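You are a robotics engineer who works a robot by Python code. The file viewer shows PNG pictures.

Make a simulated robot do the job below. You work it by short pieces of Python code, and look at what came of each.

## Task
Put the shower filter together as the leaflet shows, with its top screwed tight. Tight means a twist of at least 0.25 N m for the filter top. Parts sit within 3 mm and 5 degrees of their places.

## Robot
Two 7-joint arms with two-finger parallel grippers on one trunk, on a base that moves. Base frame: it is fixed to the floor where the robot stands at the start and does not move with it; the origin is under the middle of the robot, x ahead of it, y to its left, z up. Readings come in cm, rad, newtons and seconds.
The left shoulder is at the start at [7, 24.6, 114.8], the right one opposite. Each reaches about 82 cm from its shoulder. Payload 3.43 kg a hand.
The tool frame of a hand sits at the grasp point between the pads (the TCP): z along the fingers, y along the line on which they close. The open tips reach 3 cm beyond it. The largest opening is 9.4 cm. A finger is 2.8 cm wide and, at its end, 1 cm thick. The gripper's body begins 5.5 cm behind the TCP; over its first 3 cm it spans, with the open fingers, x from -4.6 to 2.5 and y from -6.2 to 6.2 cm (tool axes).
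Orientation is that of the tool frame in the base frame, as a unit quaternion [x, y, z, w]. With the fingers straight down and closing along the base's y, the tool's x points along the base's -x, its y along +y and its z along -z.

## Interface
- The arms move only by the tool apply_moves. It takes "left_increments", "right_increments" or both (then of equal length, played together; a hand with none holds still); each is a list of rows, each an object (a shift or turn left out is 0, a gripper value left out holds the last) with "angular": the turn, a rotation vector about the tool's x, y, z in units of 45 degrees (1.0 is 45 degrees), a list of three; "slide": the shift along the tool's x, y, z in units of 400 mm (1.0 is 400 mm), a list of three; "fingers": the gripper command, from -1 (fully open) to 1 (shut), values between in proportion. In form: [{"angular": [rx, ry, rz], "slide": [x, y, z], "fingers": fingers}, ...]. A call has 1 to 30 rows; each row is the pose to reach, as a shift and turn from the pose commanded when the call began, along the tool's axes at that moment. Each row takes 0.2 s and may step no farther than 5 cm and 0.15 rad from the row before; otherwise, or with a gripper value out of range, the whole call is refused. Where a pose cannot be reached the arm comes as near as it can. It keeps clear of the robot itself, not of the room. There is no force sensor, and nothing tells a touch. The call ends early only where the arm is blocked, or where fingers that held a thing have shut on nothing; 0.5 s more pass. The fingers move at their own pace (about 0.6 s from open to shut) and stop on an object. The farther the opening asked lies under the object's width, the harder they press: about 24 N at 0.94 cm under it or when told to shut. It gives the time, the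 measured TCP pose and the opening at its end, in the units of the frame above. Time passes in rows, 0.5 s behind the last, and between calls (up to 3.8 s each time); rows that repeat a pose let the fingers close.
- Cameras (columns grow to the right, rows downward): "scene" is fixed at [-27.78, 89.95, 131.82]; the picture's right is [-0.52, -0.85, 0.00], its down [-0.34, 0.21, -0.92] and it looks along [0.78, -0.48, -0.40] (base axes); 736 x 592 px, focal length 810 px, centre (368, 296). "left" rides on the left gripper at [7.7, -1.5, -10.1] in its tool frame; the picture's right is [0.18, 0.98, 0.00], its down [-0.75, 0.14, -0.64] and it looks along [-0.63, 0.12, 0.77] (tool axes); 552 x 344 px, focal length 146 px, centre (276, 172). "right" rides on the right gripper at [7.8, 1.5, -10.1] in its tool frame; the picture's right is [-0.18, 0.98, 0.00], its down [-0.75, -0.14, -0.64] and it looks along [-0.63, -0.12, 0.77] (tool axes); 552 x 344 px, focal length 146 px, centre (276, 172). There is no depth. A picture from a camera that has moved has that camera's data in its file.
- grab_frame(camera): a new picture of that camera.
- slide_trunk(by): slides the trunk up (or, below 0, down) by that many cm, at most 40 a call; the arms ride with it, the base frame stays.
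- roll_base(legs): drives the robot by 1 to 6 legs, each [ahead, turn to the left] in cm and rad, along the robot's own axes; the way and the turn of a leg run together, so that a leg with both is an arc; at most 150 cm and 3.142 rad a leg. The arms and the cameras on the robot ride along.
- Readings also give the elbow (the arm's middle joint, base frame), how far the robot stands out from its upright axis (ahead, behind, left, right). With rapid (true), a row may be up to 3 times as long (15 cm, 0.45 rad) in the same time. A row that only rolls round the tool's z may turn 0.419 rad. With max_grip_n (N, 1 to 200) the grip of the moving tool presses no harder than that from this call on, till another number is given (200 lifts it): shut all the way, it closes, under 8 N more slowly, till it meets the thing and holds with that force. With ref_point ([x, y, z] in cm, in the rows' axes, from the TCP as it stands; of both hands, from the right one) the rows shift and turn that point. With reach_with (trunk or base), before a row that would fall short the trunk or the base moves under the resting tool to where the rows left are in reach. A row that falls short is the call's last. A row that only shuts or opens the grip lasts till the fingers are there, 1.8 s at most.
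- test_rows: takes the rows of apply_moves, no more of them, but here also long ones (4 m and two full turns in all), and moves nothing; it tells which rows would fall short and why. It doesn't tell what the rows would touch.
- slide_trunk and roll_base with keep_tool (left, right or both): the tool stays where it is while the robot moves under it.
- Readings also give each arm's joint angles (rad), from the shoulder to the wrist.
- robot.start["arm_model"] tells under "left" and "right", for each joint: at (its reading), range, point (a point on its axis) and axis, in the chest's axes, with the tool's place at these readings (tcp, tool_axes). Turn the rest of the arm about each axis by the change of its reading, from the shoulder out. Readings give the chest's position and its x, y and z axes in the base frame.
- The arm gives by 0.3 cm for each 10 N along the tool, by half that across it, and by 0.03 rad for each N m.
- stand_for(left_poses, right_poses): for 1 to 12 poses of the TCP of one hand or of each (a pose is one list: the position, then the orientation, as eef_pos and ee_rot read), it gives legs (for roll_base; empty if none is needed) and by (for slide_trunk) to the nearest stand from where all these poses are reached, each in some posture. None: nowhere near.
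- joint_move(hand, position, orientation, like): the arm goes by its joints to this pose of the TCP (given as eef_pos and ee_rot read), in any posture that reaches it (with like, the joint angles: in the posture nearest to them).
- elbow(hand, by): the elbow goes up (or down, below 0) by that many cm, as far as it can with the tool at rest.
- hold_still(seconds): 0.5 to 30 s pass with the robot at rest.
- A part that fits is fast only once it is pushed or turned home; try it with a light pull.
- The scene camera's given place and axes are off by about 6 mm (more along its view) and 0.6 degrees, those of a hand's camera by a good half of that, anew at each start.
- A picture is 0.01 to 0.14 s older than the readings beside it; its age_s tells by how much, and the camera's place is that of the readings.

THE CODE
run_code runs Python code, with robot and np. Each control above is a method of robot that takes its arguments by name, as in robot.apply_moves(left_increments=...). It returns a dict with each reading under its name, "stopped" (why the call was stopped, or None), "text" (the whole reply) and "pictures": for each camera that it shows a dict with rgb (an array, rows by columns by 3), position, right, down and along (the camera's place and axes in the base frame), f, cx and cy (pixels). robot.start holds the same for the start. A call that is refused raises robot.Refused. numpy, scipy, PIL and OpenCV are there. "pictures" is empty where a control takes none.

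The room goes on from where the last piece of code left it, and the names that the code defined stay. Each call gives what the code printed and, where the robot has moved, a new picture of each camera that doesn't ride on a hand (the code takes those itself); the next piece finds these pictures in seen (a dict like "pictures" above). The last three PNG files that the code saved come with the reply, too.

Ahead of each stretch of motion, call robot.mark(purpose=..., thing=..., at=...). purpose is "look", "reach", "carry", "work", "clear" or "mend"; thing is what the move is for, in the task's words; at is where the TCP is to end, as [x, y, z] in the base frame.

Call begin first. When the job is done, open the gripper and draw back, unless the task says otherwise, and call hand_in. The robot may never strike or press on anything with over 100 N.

Request:
begin()

```text
The code runs in /workdir/runs/start0.
time_s: 0.0
left_eef_pos: [30.08, 19.69, 106.78]
left_ee_rot: [-0.001, 1.0, -0.001, 0.001]
left_grip_width: 9.43
left_joint angles: [2.813, 1.075, 0.778, 2.491, -0.454, -1.712, 1.672]
left_elbow: [13.97, 48.98, 129.09]
right_eef_pos: [49.13, -46.27, 103.06]
right_ee_rot: [-0.001, 1.0, 0.0, 0.0]
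right_grip_width: 9.44
right_joint angles: [2.564, 0.093, -0.539, 1.6, 0.581, -1.183, -0.321]
right_elbow: [24.84, -28.88, 137.51]
trunk travel left (down, up): [-72.8, 11.2]
robot x, y, heading: [0.07, -0.12, 0.002]
stands out: [54.3, 27.2, 56.3, 52.3]
chest position: [-0.03, 0.02, 114.74]
chest axes: [[1.0, 0.0, -0.0001], [0.0, 1.0, 0.0], [0.0001, 0.0, 1.0]]
at 0 s; pictures: scene
```

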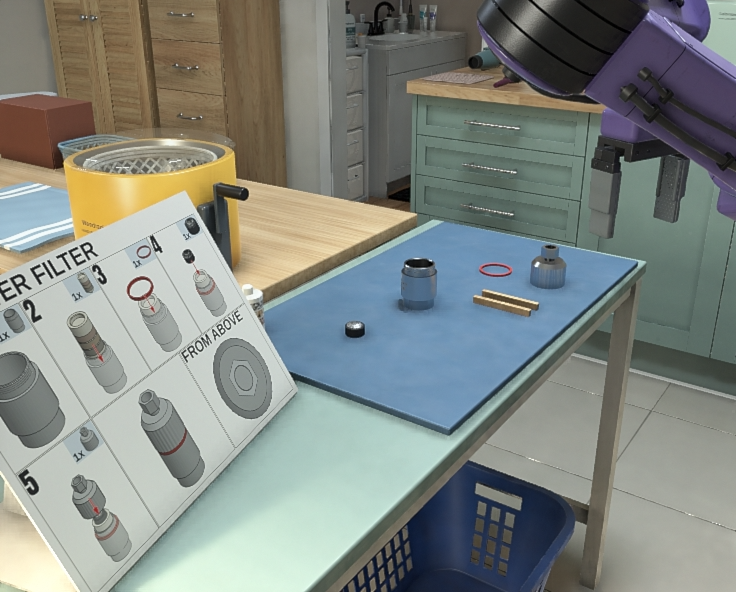

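```python
from PIL import Image
import json
print({k:(v if k not in('pictures',) else list(v)) for k,v in robot.start.items() if k!='text'})
P={}
for c in ['scene','left','right']:
    r=robot.grab_frame(camera=c)
    P[c]=r['pictures'][c]
    print(c,{k:v for k,v in P[c].items() if k!='rgb'})
def save(p,name,s=2,box=None):
    im=Image.fromarray(np.asarray(p['rgb'] if isinstance(p,dict) else p).astype('uint8'))
    if box: im=im.crop(box)
    im=im.resize((int(im.width*s),int(im.height*s)),Image.LANCZOS); im.save(name)
save(P['scene'],'s.png',2);save(P['left'],'l.png',2.5);save(P['right'],'r.png',2.5)
```

```text
{'stopped': None, 'time_s': 0.0, 'left_eef_pos': [30.08, 19.69, 106.78], 'left_ee_rot': [-0.001, 1.0, -0.001, 0.001], 'left_grip_width': 9.43, 'left_joint angles': [2.813, 1.075, 0.778, 2.491, -0.454, -1.712, 1.672], 'left_elbow': [13.97, 48.98, 129.09], 'right_eef_pos': [49.13, -46.27, 103.06], 'right_ee_rot': [-0.001, 1.0, 0.0, 0.0], 'right_grip_width': 9.44, 'right_joint angles': [2.564, 0.093, -0.539, 1.6, 0.581, -1.183, -0.321], 'right_elbow': [24.84, -28.88, 137.51], 'trunk travel left (down, up)': [-72.8, 11.2], 'robot x, y, heading': [0.07, -0.12, 0.002], 'stands out': [54.3, 27.2, 56.3, 52.3], 'chest position': [-0.03, 0.02, 114.74], 'chest axes': [[1.0, 0.0, -0.0001], [0.0, 1.0, 0.0], [0.0001, 0.0, 1.0]], 'pictures': ['scene', 'right', 'left'], 'arm_model': {'left': {'at': [2.81277, 1.07565, 0.77859, 2.49076, -0.45326, -1.71252, 1.67255], 'range': [[-1.15192, 2.96706], [-0.40143, 2.56563], [-2.56563, 2.56563], [0.03491, 2.51327], [-2.86234, 2.86234], [-2.86234, 2.86234], [-3.00197, 3.00197]], 'point': [[6.99, 17.71, 0.01], [6.99, 24.63, 0.01], [8.32, 32.27, 3.91], [14.02, 49.12, 14.08], [20.71, 40.25, 14.2], [29.97, 19.73, 10.96], [29.97, 19.73, 5.46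]], 'axis': [[0.0, -1.0, 0.0], [-0.9465, 0.0, 0.3228], [-0.1534, -0.8799, -0.4497], [0.4625, 0.3383, -0.8195], [-0.407, 0.9022, 0.1427], [-0.8623, 0.0865, 0.499], [-0.0013, 0.0011, 1.0]], 'slides': [False, False, False, False, False, False, False], 'tcp': [29.99, 19.71, -8.04], 'tool_axes': [[-1.0, -0.0024, -0.0013], [-0.0024, 1.0, -0.0011], [0.0013, -0.0011, -1.0]]}, 'right': {'at': [2.56406, 0.0925, -0.53966, 1.60099, 0.5805, -1.18386, -0.32044], 'range': [[-1.15192, 2.96706], [-0.40143, 2.56563], [-2.56563, 2.56563], [0.03491, 2.51327], [-2.86234, 2.86234], [-2.86234, 2.86234], [-3.00197, 3.00197]], 'point': [[6.99, -17.71, 0.01], [6.99, -24.63, 0.01], [11.71, -25.43, 7.25], [24.78, -28.82, 22.66], [33.69, -34.58, 19.38], [49.07, -46.15, 7.26], [49.07, -46.15, 1.76]], 'axis': [[0.0, -1.0, 0.0], [0.8379, 0.0, -0.5459], [0.5435, -0.0924, 0.8343], [0.4738, 0.8542, -0.2141], [0.6762, -0.5086, -0.533], [-0.2727, -0.8218, -0.5003], [0.0003, 0.0001, -1.0]], 'slides': [False, False, False, False, False, False, False], 'tcp': [49.08, -46.15, -11.74], 'tool_axes': [[-1.0, 0.0001, -0.0003], [0.0001, 1.0, 0.0001], [0.0003, 0.0001, -1.0]]}}}
scene {'position': array([-27.78,  89.95, 131.82]), 'right': array([-0.5234, -0.8521,  0.    ]), 'down': array([-0.3379,  0.2075, -0.918 ]), 'along': array([ 0.7823, -0.4805, -0.3965]), 'f': 809.6, 'cx': 368.0, 'cy': 296.0, 'age_s': 0.071}
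left {'position': array([ 22.18,  18.3 , 116.83]), 'right': array([-0.1849,  0.9828, -0.0019]), 'down': array([0.753 , 0.1429, 0.6423]), 'along': array([ 0.6315,  0.1174, -0.7664]), 'f': 146.3, 'cx': 276.0, 'cy': 172.0, 'age_s': 0.022}
right {'position': array([ 41.37, -44.71, 113.24]), 'right': array([0.1834, 0.983 , 0.0013]), 'down': array([ 0.7535, -0.1414,  0.6421]), 'along': array([ 0.6314, -0.1169, -0.7666]), 'f': 146.3, 'cx': 276.0, 'cy': 172.0, 'age_s': 0.023}
at 0 s; pictures: s.png, l.png, r.png
```

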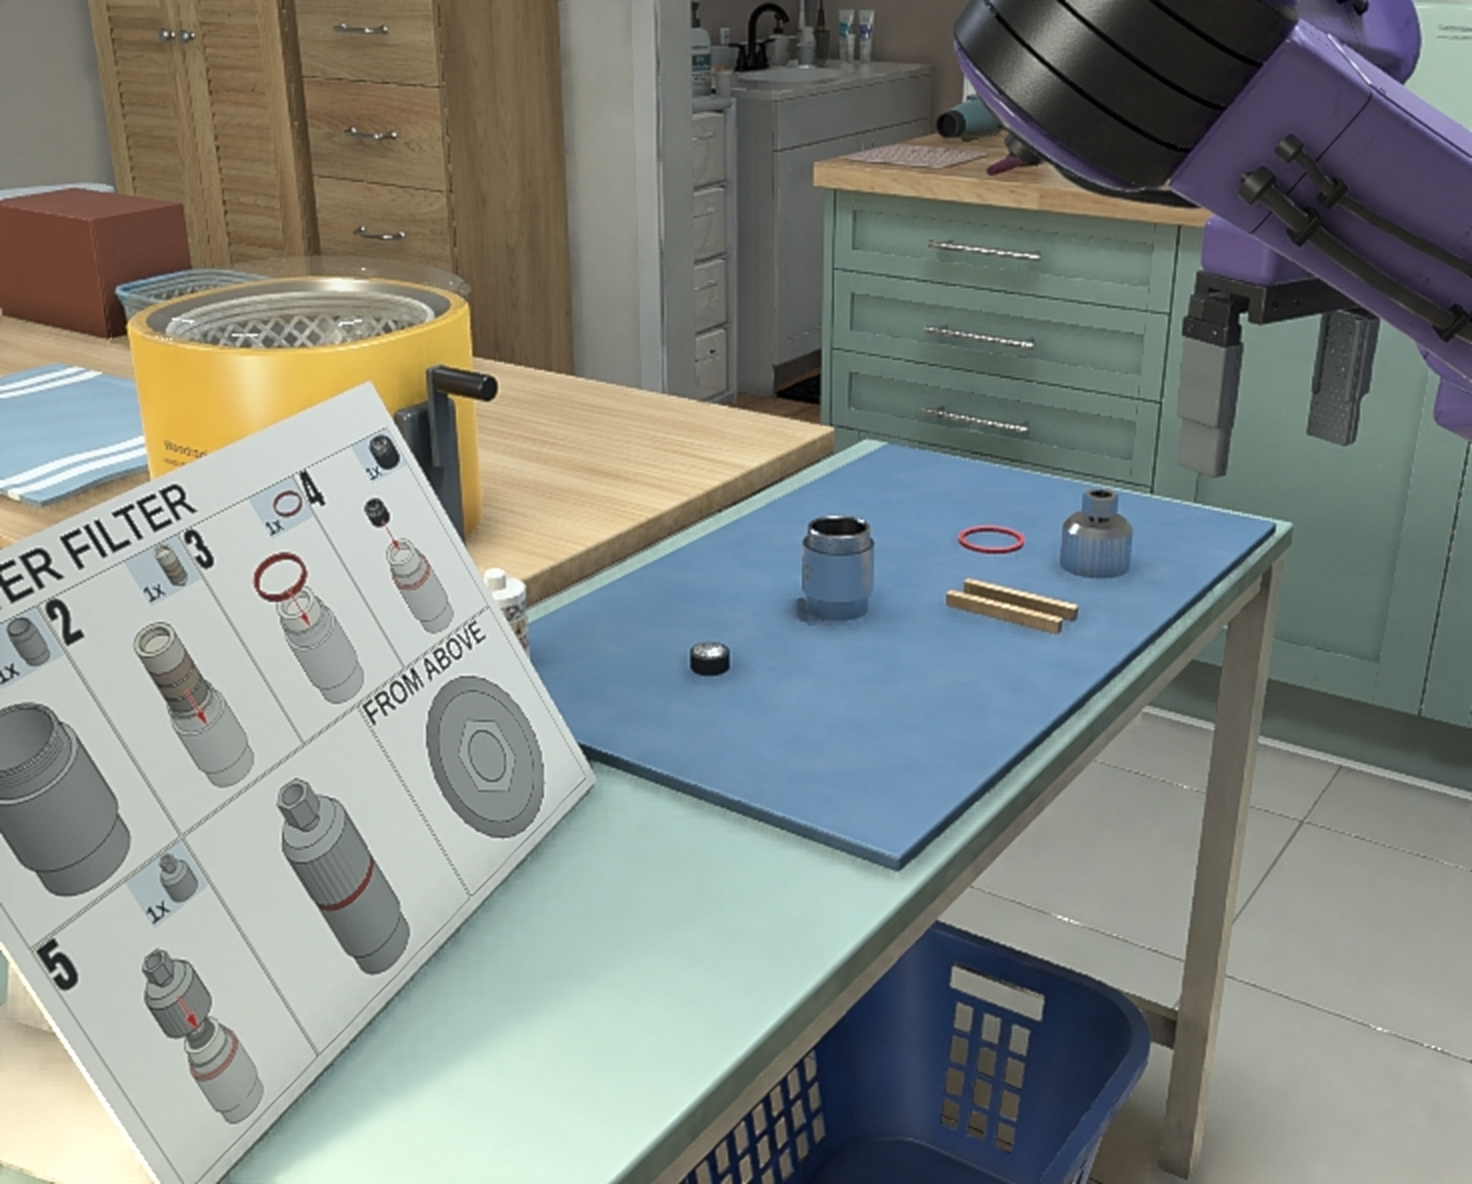

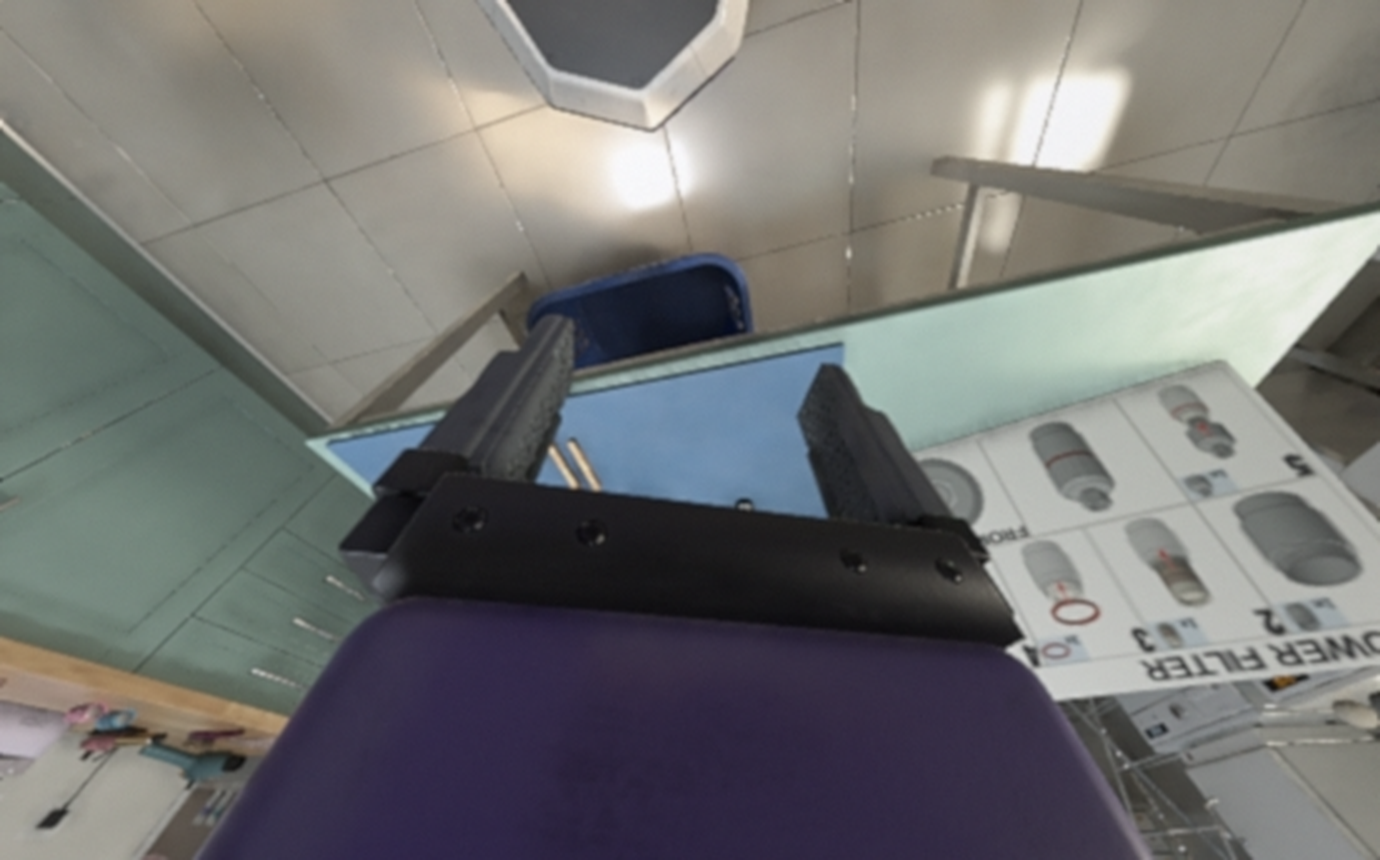

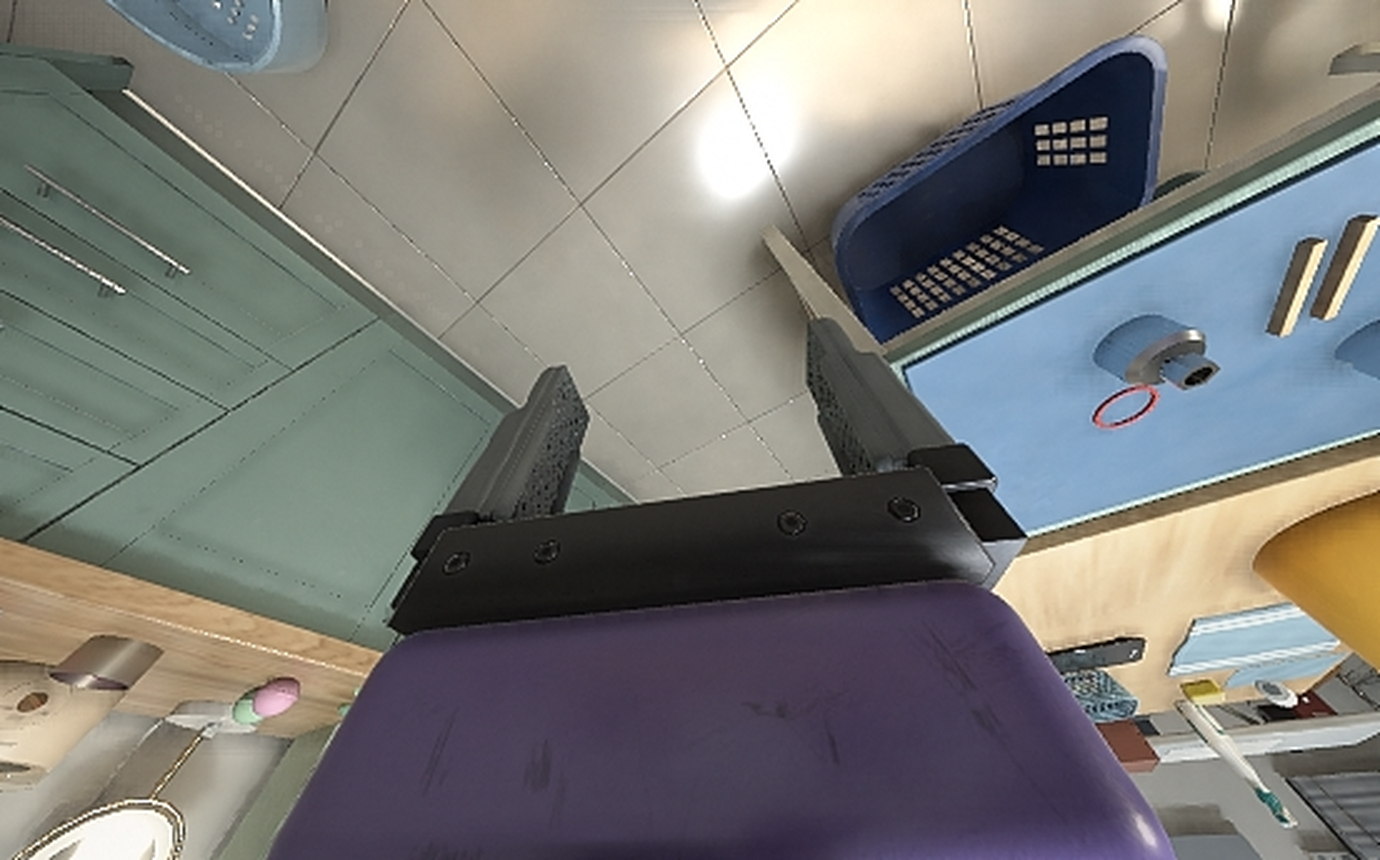

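```python
def grab(c,n=4):
    ps=[robot.grab_frame(camera=c)['pictures'][c] for _ in range(n)]
    p=dict(ps[-1]); p['rgb']=np.mean([q['rgb'].astype(float) for q in ps],0)
    return p
S=grab('scene',6); L=grab('left');R=grab('right')
print(np.abs(S['rgb']-P['scene']['rgb']).mean())
save(S,'a.png',4,(0,180,310,592)); save(S,'b.png',4.5,(230,220,580,360)); save(R,'c.png',7,(400,60,552,200))
```

```text
0.6575965826560255
at 0 s; pictures: a.png, b.png, c.png
```

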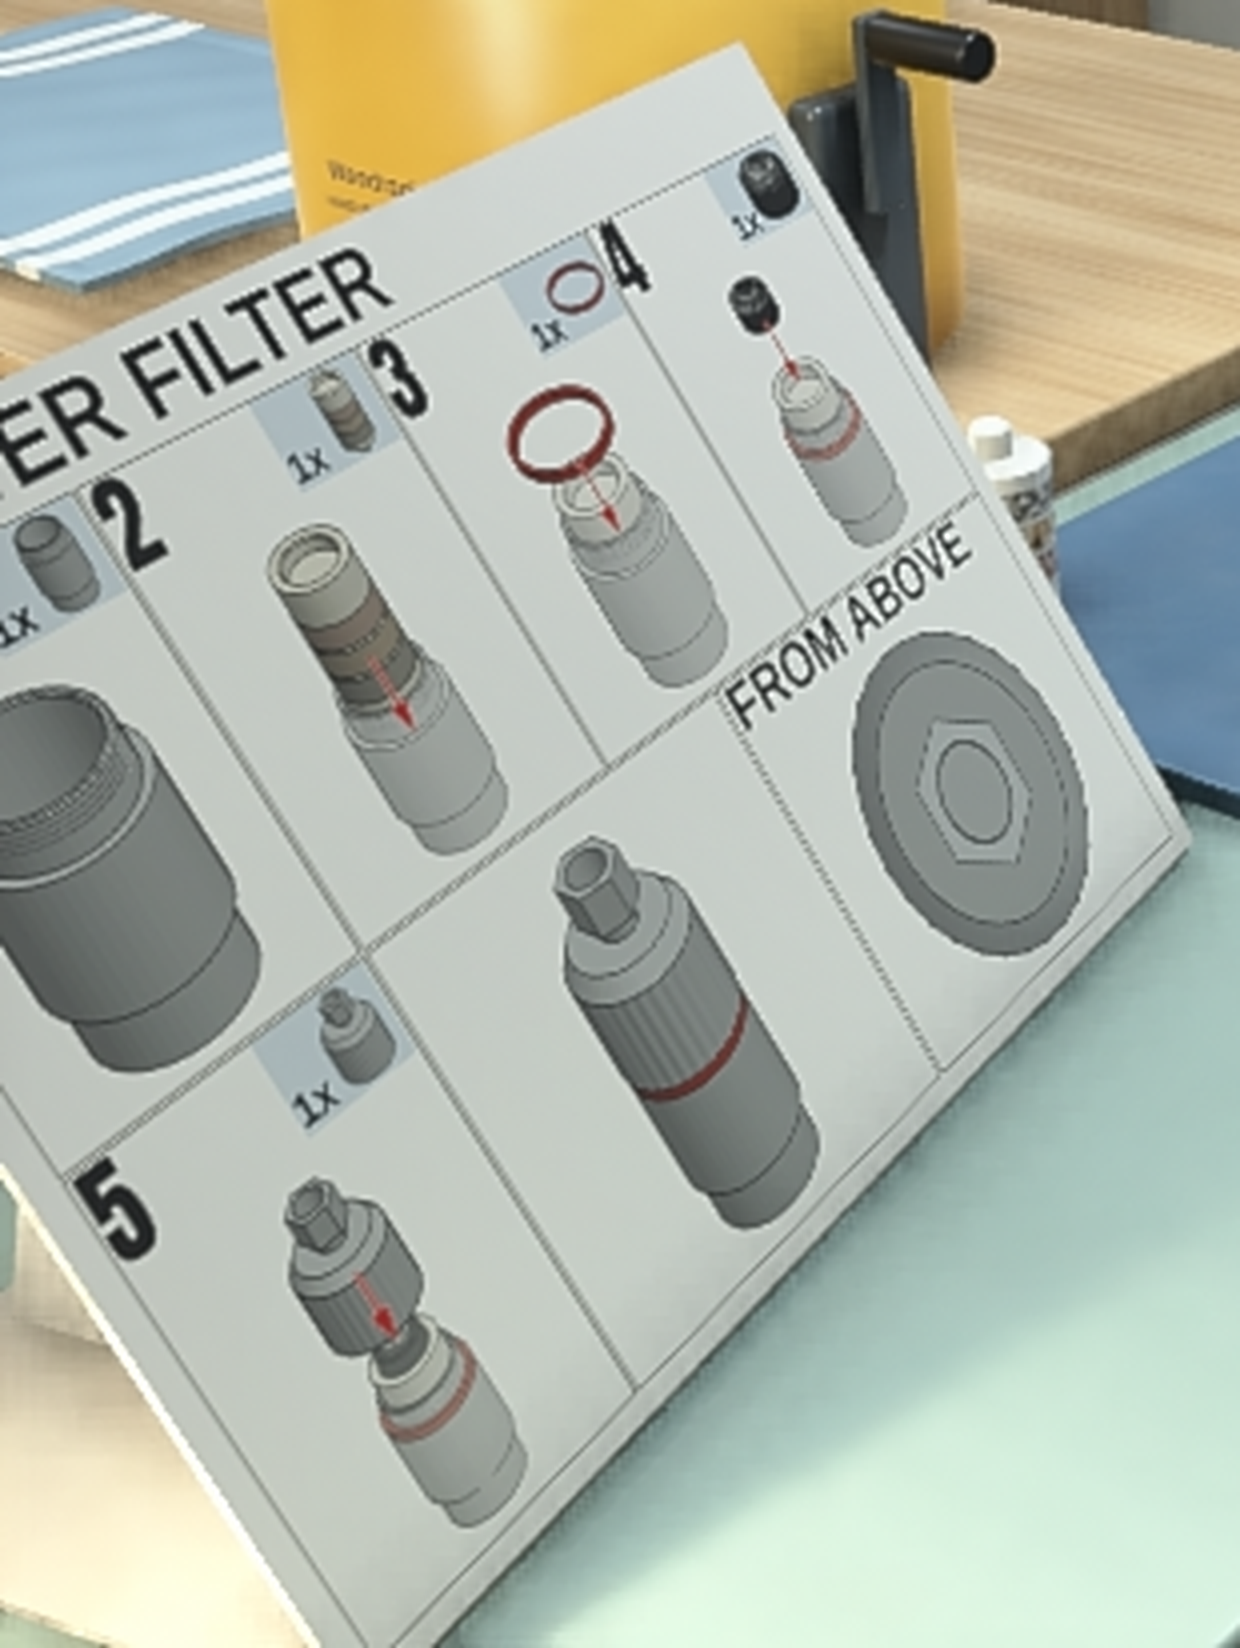

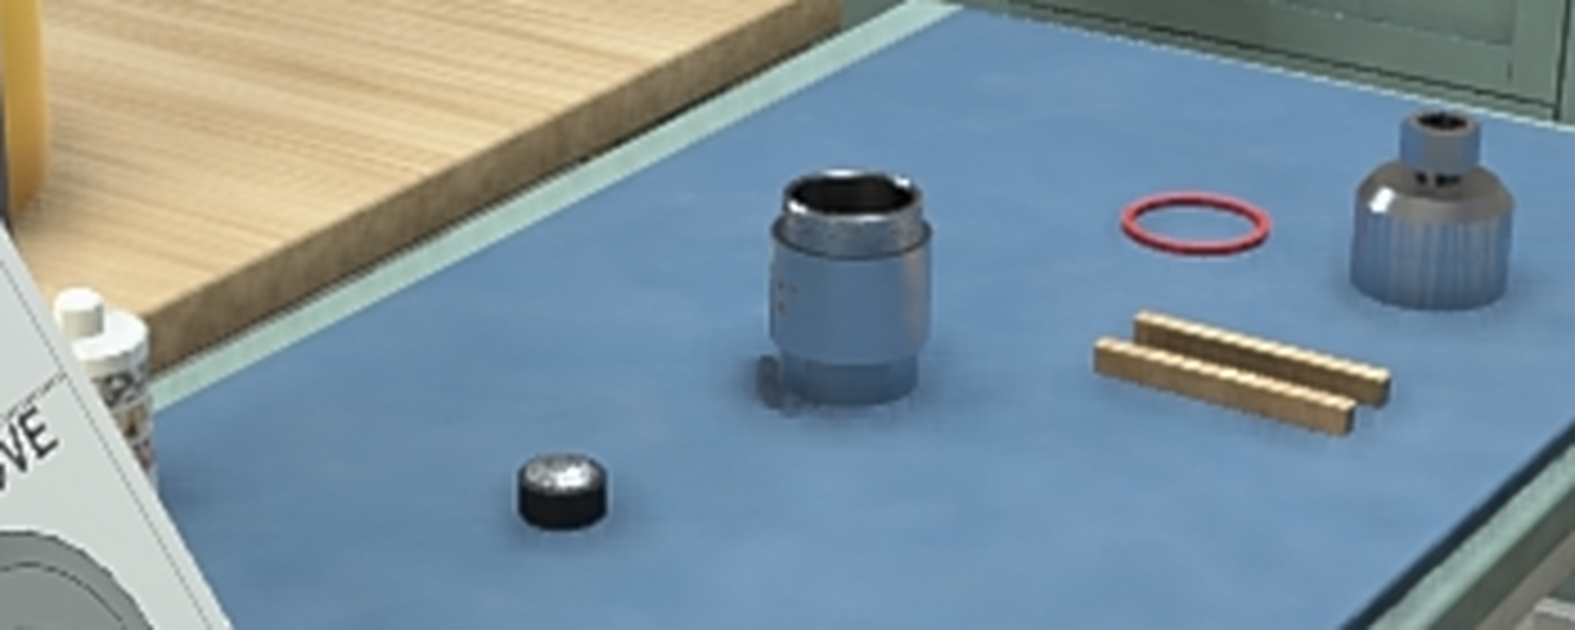

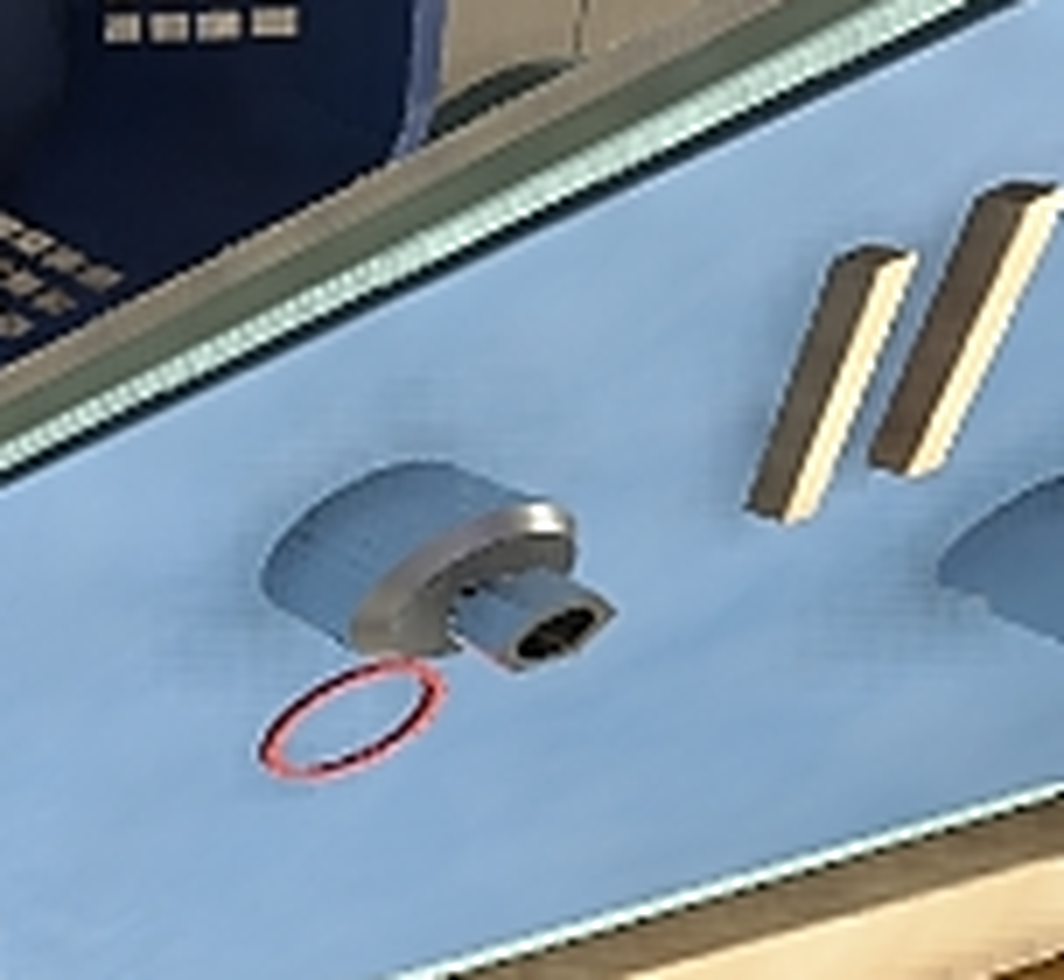

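```python
from scipy.spatial.transform import Rotation as Rot
np.set_printoptions(precision=3,suppress=True)
def ray(p,u,v):
    d=p['along']+p['right']*(u-p['cx'])/p['f']+p['down']*(v-p['cy'])/p['f']
    return np.array(p['position'],float),d/np.linalg.norm(d)
def tri(*rays):
    A=np.zeros((3,3));b=np.zeros(3)
    for o,d in rays:
        M=np.eye(3)-np.outer(d,d);A+=M;b+=M@o
    x=np.linalg.solve(A,b)
    return x,[float(np.round(np.linalg.norm(np.cross(x-o,d)),2)) for o,d in rays]
def onz(p,u,v,z):
    o,d=ray(p,u,v);return o+d*(z-o[2])/d[2]
def proj(p,X):
    X=np.asarray(X,float)-p['position']
    z=X@p['along']
    return np.stack([p['cx']+p['f']*(X@p['right'])/z,p['cy']+p['f']*(X@p['down'])/z],-1)
sb=lambda x,y:(230+x/4.5,220+y/4.5)
rc=lambda x,y:(400+x/7,60+y/7)
print('hex',tri(ray(S,*sb(1440,121)),ray(R,*rc(558,632))))
print('ring',tri(ray(S,*sb(1196,223)),ray(R,*rc(352,718))))
print('rail end',tri(ray(S,*sb(1385,375)),ray(R,*rc(900,258))))
print('rail end',tri(ray(S,*sb(1141,315)),ray(R,*rc(795,520))))
print('mat corner',tri(ray(S,1276/2,521/2),ray(R,903/2.5,370/2.5),ray(L,327/2.5,443/2.5)))
print('mat corner2',tri(ray(S,899/2,860/2),ray(L,842/2.5,345/2.5)))
print('strainer',tri(ray(S,*sb(563,472)),ray(L,745/2.5,508/2.5)))
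save(L,'a.png',7,(350,130,552,290))
save(S,'b.png',14,(225,270,285,340))
save(S,'c.png',8,(120,200,260,360))
```

```text
hex (array([66.186, -3.761, 85.344]), [0.25, 0.25])
ring (array([75.066,  0.128, 79.026]), [0.22, 0.22])
rail end (array([58.342,  5.507, 79.885]), [0.13, 0.13])
rail end (array([67.39 ,  9.236, 79.895]), [0.27, 0.27])
mat corner (array([ 65.586, -25.774,  78.587]), [0.22, 0.19, 0.07])
mat corner2 (array([37.663, 38.539, 78.842]), [0.26, 0.26])
strainer (array([65.511, 35.062, 80.732]), [0.31, 0.31])
at 0 s; pictures: a.png, b.png, c.png
```

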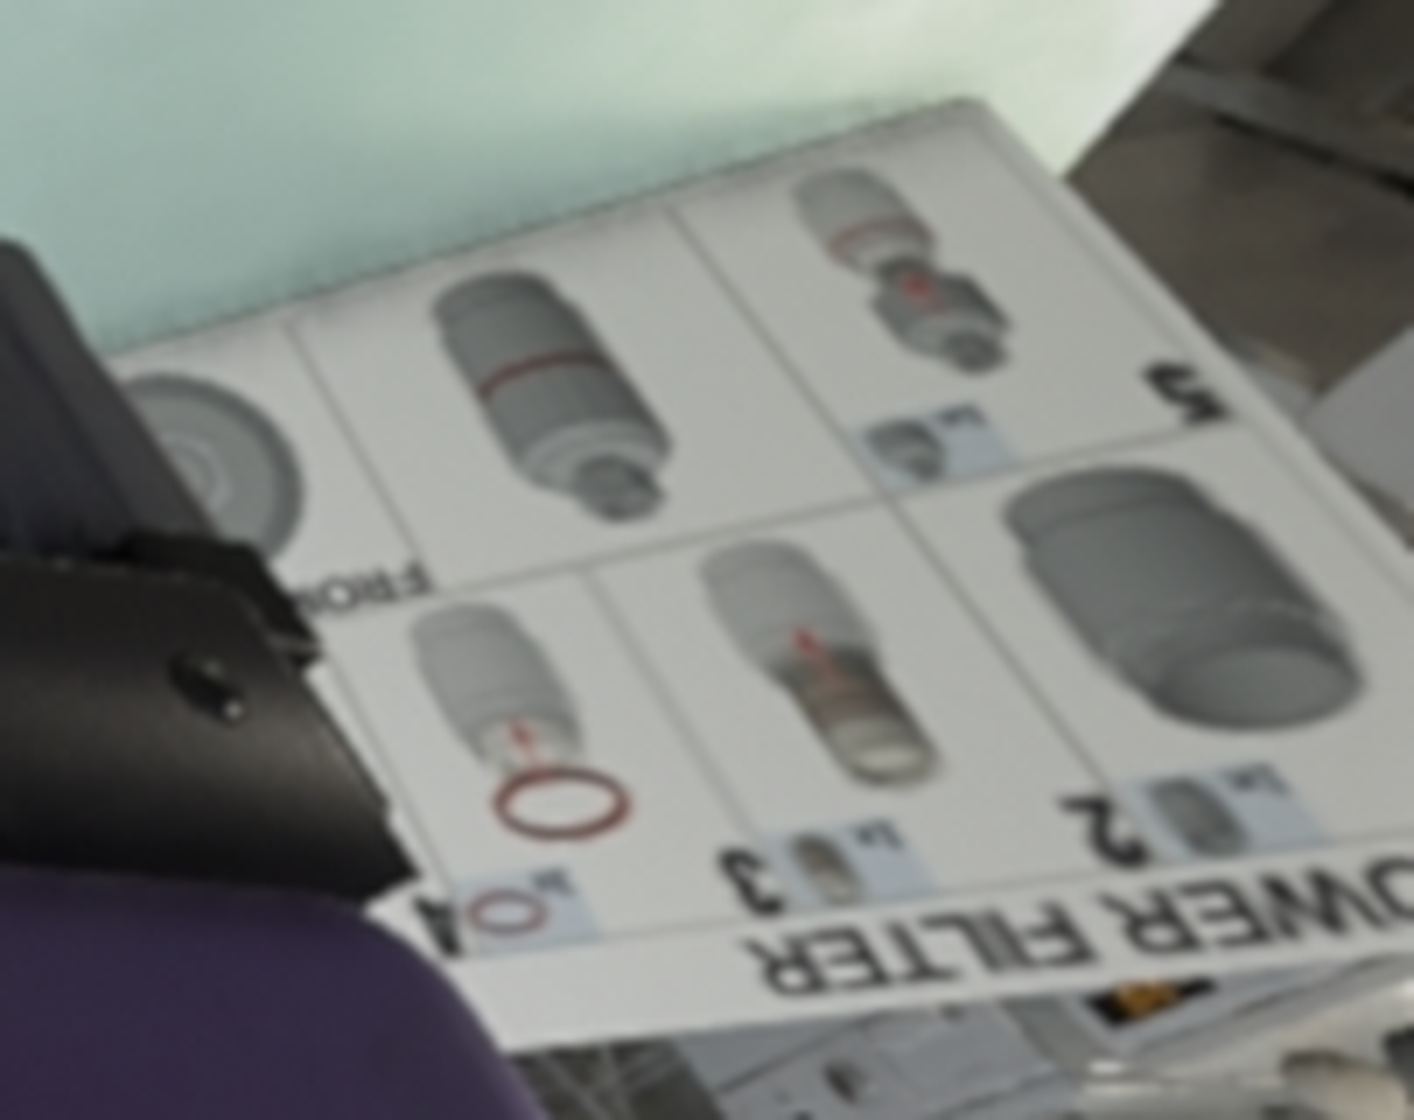

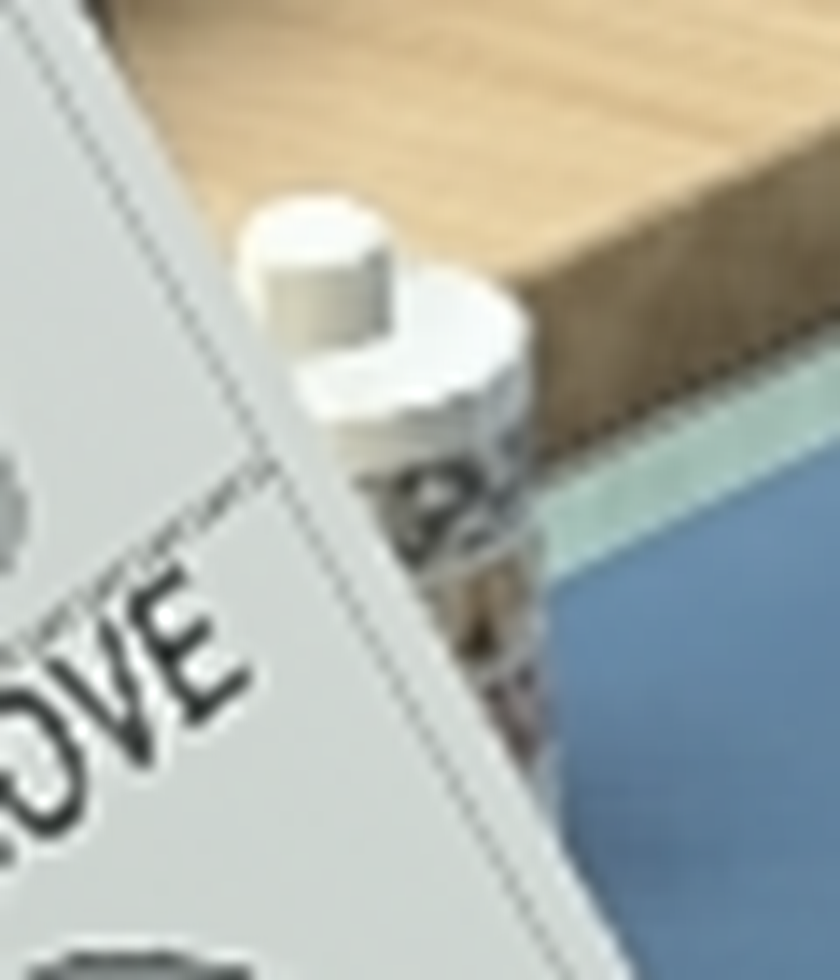

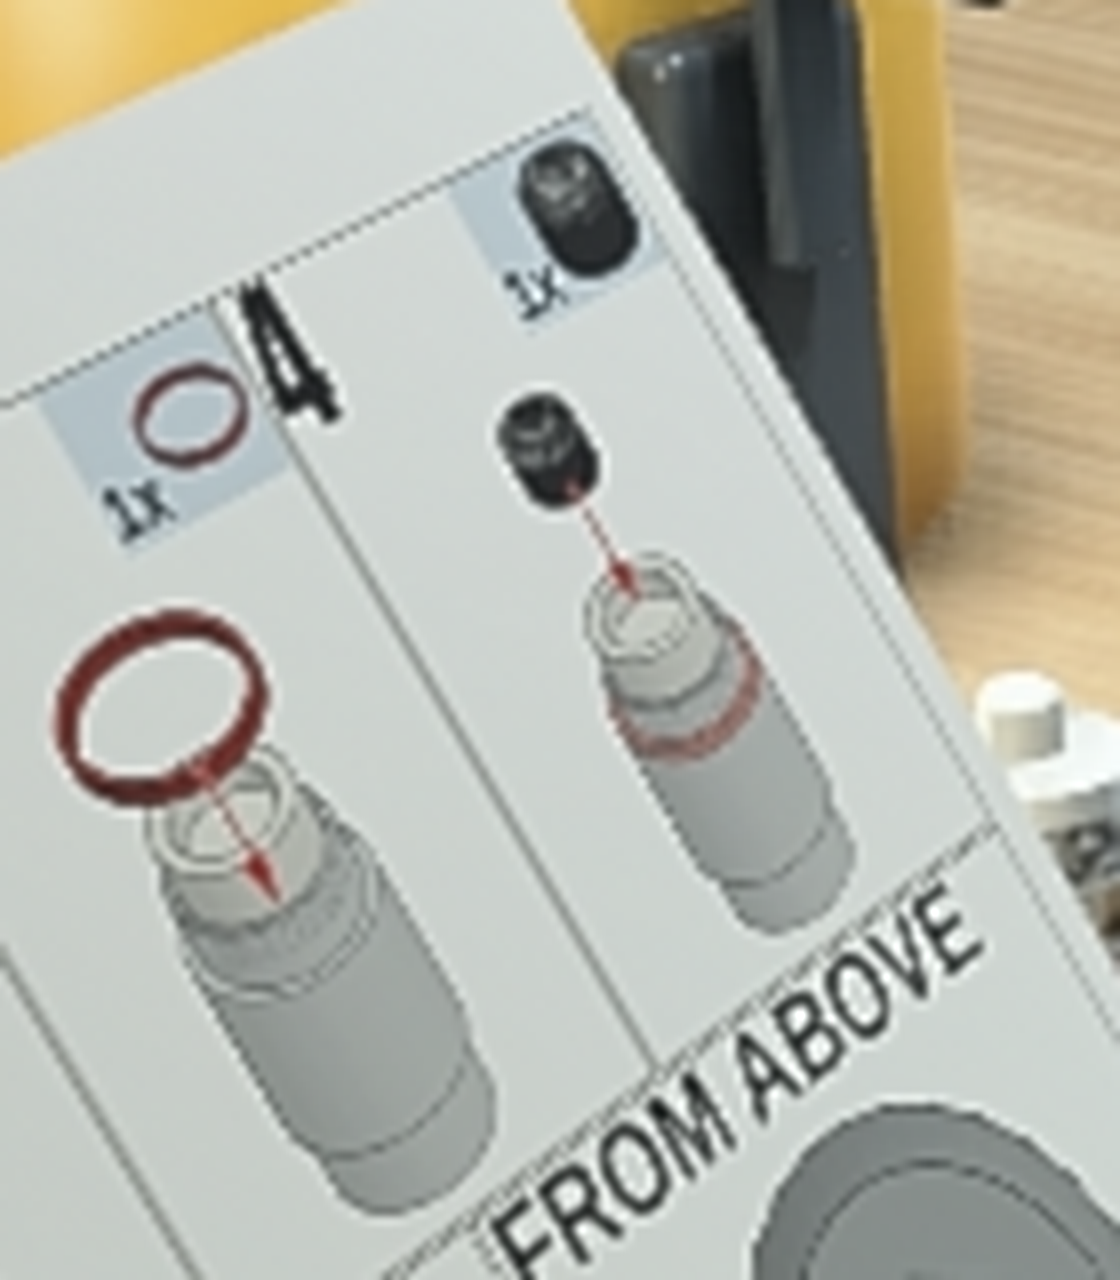

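```python
import cv2
ZM=78.7
print('body base front',onz(S,*sb(851,403),ZM),'top base front',onz(S,*sb(1429,308),ZM),'strainer front',onz(S,*sb(562,529),ZM))
print('mat far corner',onz(S,*sb(965,8),ZM), 'mat back edge',onz(S,*sb(160,410),ZM))
print('leaflet bottom right',onz(S,595/2,782/2,78.1),'bottom',onz(S,222/2,1184/2,78.1),'bottom left',onz(L,350+975/7,130+100/7,78.1))
# leaflet digit 3, 2
sa=lambda x,y:(x/4,180+y/4)
la=lambda x,y:(350+x/7,130+y/7)
p1=tri(ray(S,*sa(365,955)),ray(L,*la(882,495)));p2=tri(ray(S,*sa(634,1390)),ray(L,*la(668,205)));p3=tri(ray(S,*sa(942,1072)),ray(L,*la(290,320)));p4=tri(ray(S,*sa(398,380)),ray(L,*la(750,880)));p5=tri(ray(S,*sa(608,768)),ray(L,*la(587,565)));p6=tri(ray(S,*sa(130,525)),ray(L,*la(1105,830)))
for p in (p1,p2,p3,p4,p5,p6):print(p)
pts=np.array([p[0] for p in (p1,p2,p3,p4,p5,p6)]);c0=pts.mean(0);n=np.linalg.svd(pts-c0)[2][2];print(n)
def onpl(p,u,v,c,n):
    o,d=ray(p,u,v);return o+d*((c-o)@n)/(d@n)
tr=onpl(S,*sa(738,42),c0,n);br=onpl(S,*sa(1192,845),c0,n);print(tr,br)
e1=np.cross(n,[0,0,1]);e1/=np.linalg.norm(e1)
if e1[1]>0:e1=-e1
e2=(br-tr);H=np.linalg.norm(e2);e2/=H
uu,vv=np.meshgrid(np.arange(-46,1,.03),np.arange(-1,H+1,.03))
X=tr+uu[...,None]*e1+vv[...,None]*e2
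m=proj(S,X).astype('float32')
save(cv2.remap(S['rgb'].astype('float32'),m[...,0],m[...,1],cv2.INTER_LANCZOS4).clip(0,255),'a.png',1)
save(S,'b.png',14,(385,250,455,320))
save(S,'c.png',12,(470,235,580,300))
```

```text
body base front [68.124 21.489 78.7  ] top base front [63.878 -1.988 78.7  ] strainer front [64.833 35.342 78.7  ]
mat far corner [102.13   -8.688  78.7  ] mat back edge [80.38  42.587 78.7  ]
leaflet bottom right [56.198 49.257 78.1  ] bottom [32.747 80.107 78.1  ] bottom left [31.714 84.519 78.1  ]
(array([43.002, 77.806, 90.699]), [0.48, 0.48])
(array([37.794, 74.063, 79.571]), [0.31, 0.31])
(array([46.699, 62.189, 79.639]), [0.41, 0.41])
(array([ 54.044,  72.78 , 100.839]), [0.59, 0.59])
(array([48.804, 69.999, 90.888]), [0.53, 0.53])
(array([ 48.043,  80.586, 100.857]), [0.59, 0.59])
[-0.695 -0.519  0.497]
[ 66.976  58.423 104.057] [55.355 49.595 78.581]
at 0 s; pictures: a.png, b.png, c.png
```

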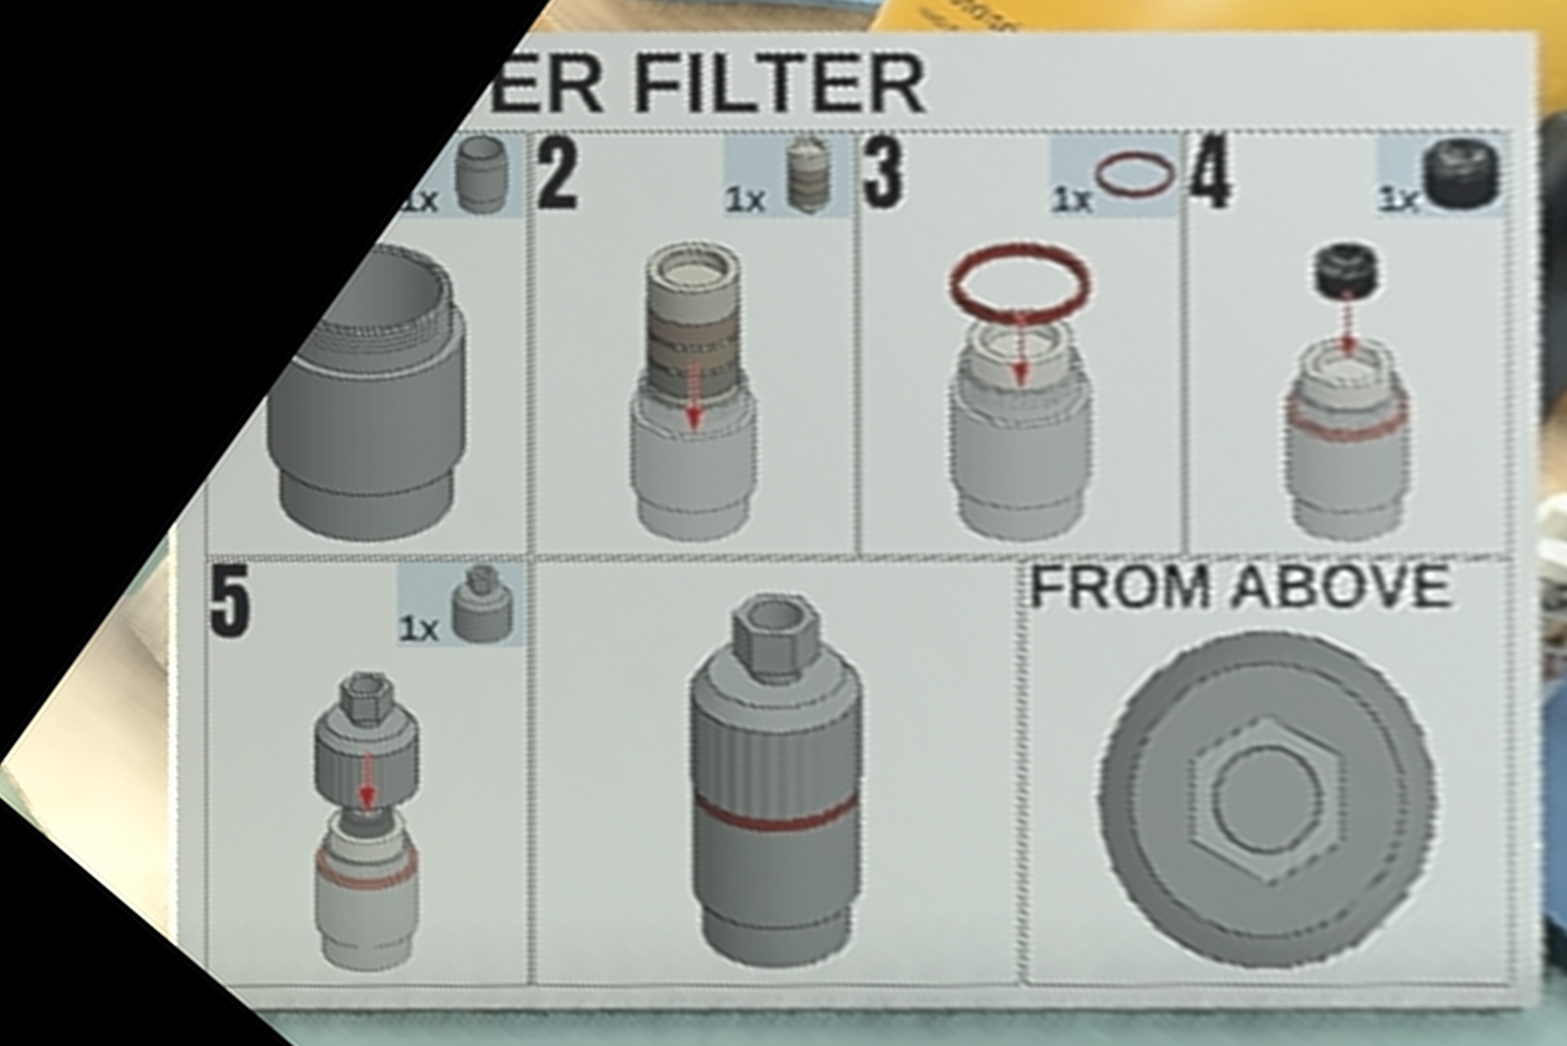

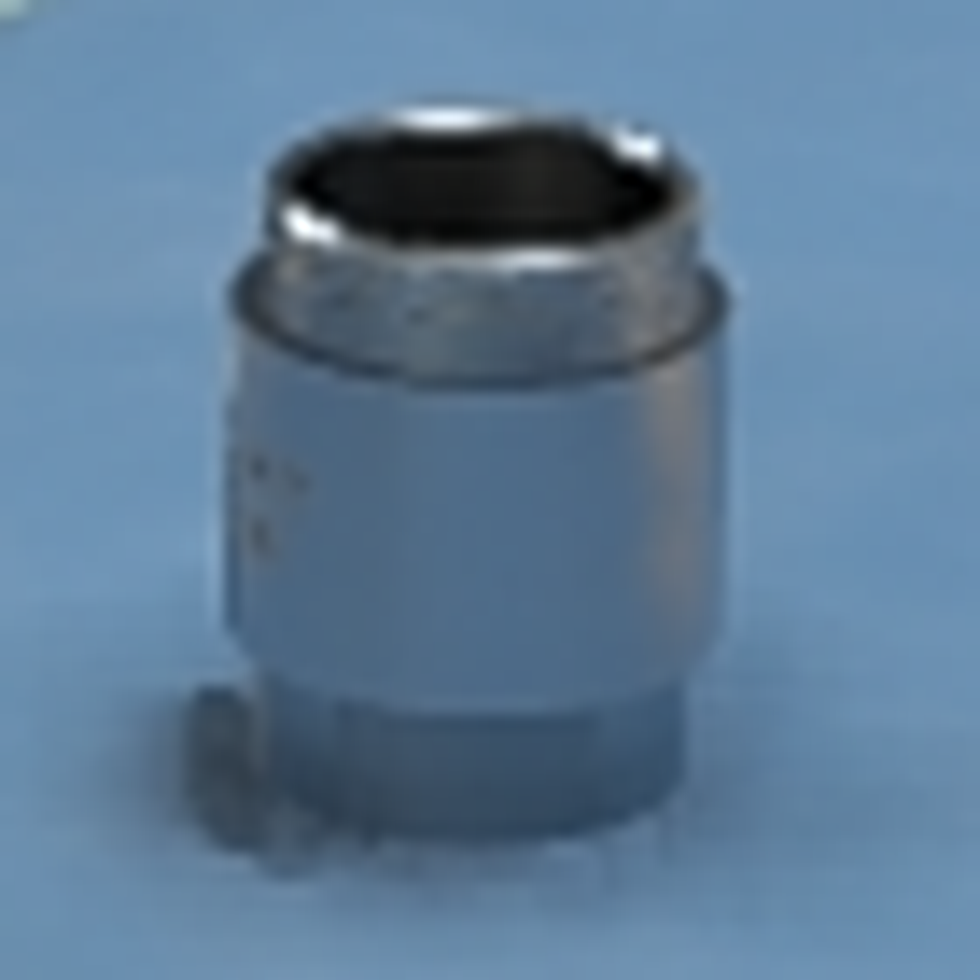

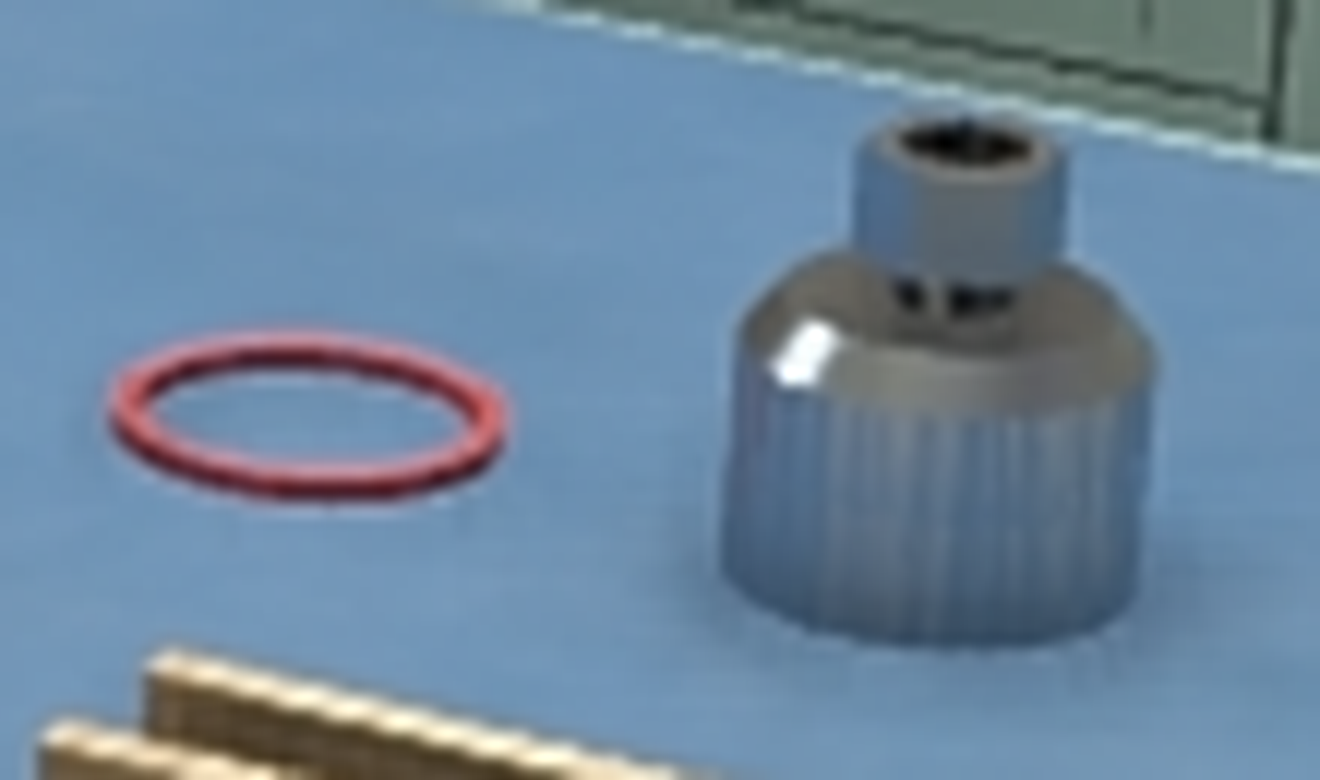

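```python
from PIL import ImageDraw
def circ(c,r,ax=(0,0,1),n=72):
    ax=np.array(ax,float);ax/=np.linalg.norm(ax)
    a=np.cross(ax,[1,0,0]) if abs(ax[0])<.9 else np.cross(ax,[0,1,0]);a/=np.linalg.norm(a);b=np.cross(ax,a)
    t=np.linspace(0,2*np.pi,n+1)
    return np.array(c,float)+r*(np.cos(t)[:,None]*a+np.sin(t)[:,None]*b)
def overlay(p,curves,name,s=4,box=None,col=(255,255,0),gamma=1):
    a=np.asarray(p['rgb']).astype(float)
    a=255*(a/255)**gamma
    im=Image.fromarray(a.clip(0,255).astype('uint8'))
    if box is None: box=(0,0,im.width,im.height)
    box=tuple(int(b) for b in box)
    im=im.crop(box);im=im.resize((int(im.width*s),int(im.height*s)),Image.BICUBIC);d=ImageDraw.Draw(im)
    for c in curves:
        uv=(proj(p,np.atleast_2d(c))-box[:2])*s
        if len(uv)==1: d.ellipse([uv[0,0]-3,uv[0,1]-3,uv[0,0]+3,uv[0,1]+3],outline=col)
        else:
            for q in uv: d.ellipse([q[0]-1,q[1]-1,q[0]+1,q[1]+1],fill=col)
    im.save(name)
for z in (85,86,87,88,89):
    x=onz(S,225+318/14,270+232/14,z);dep=(x-S['position'])@S['along'];print(x,dep,'R',15.3*dep/810)
B=onz(S,385+476/14,250+762/14,ZM);print(B)
body=lambda B:[circ(B+[0,0,h],r) for h,r in((0,2.45),(1.7,2.87),(5.65,2.87),(7.05,2.48),(7.05,2.2))]
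overlay(S,body(B),'a.png',14,(385,250,455,320))
T=onz(S,470+930/12,235+570/12,ZM);print(T)
Rg=onz(S,470+310/12,235+415/12,ZM+.2);print(Rg)
top=lambda B:[circ(B+[0,0,h],r) for h,r in((0,2.97),(3.45,2.97),(4.3,2.35),(6.55,1.45),(6.55,.97))]
overlay(S,top(T)+[circ(Rg+[0,0,.2],2.95),circ(Rg+[0,0,.2],2.55)],'b.png',12,(470,235,580,300))
St=onz(S,*sb(563,512),ZM);print(St)
overlay(S,[circ(St,1.5),circ(St+[0,0,1.4],1.5)],'c.png',24,(335,312,375,345))
```

```text
[77.071 46.709 85.   ] 121.36626637175239 R 2.292473920355323
[74.831 47.633 86.   ] 118.77407785462823 R 2.243510359476311
[72.592 48.556 87.   ] 116.18188933750409 R 2.1945467985972997
[70.353 49.48  88.   ] 113.58970082037996 R 2.1455832377182884
[68.113 50.403 89.   ] 110.99751230325579 R 2.096619676839276
[69.786 20.352 78.7  ]
[65.849 -3.818 78.7  ]
[74.824  0.176 78.9  ]
[65.909 34.664 78.7  ]
at 0 s; pictures: a.png, b.png, c.png
```

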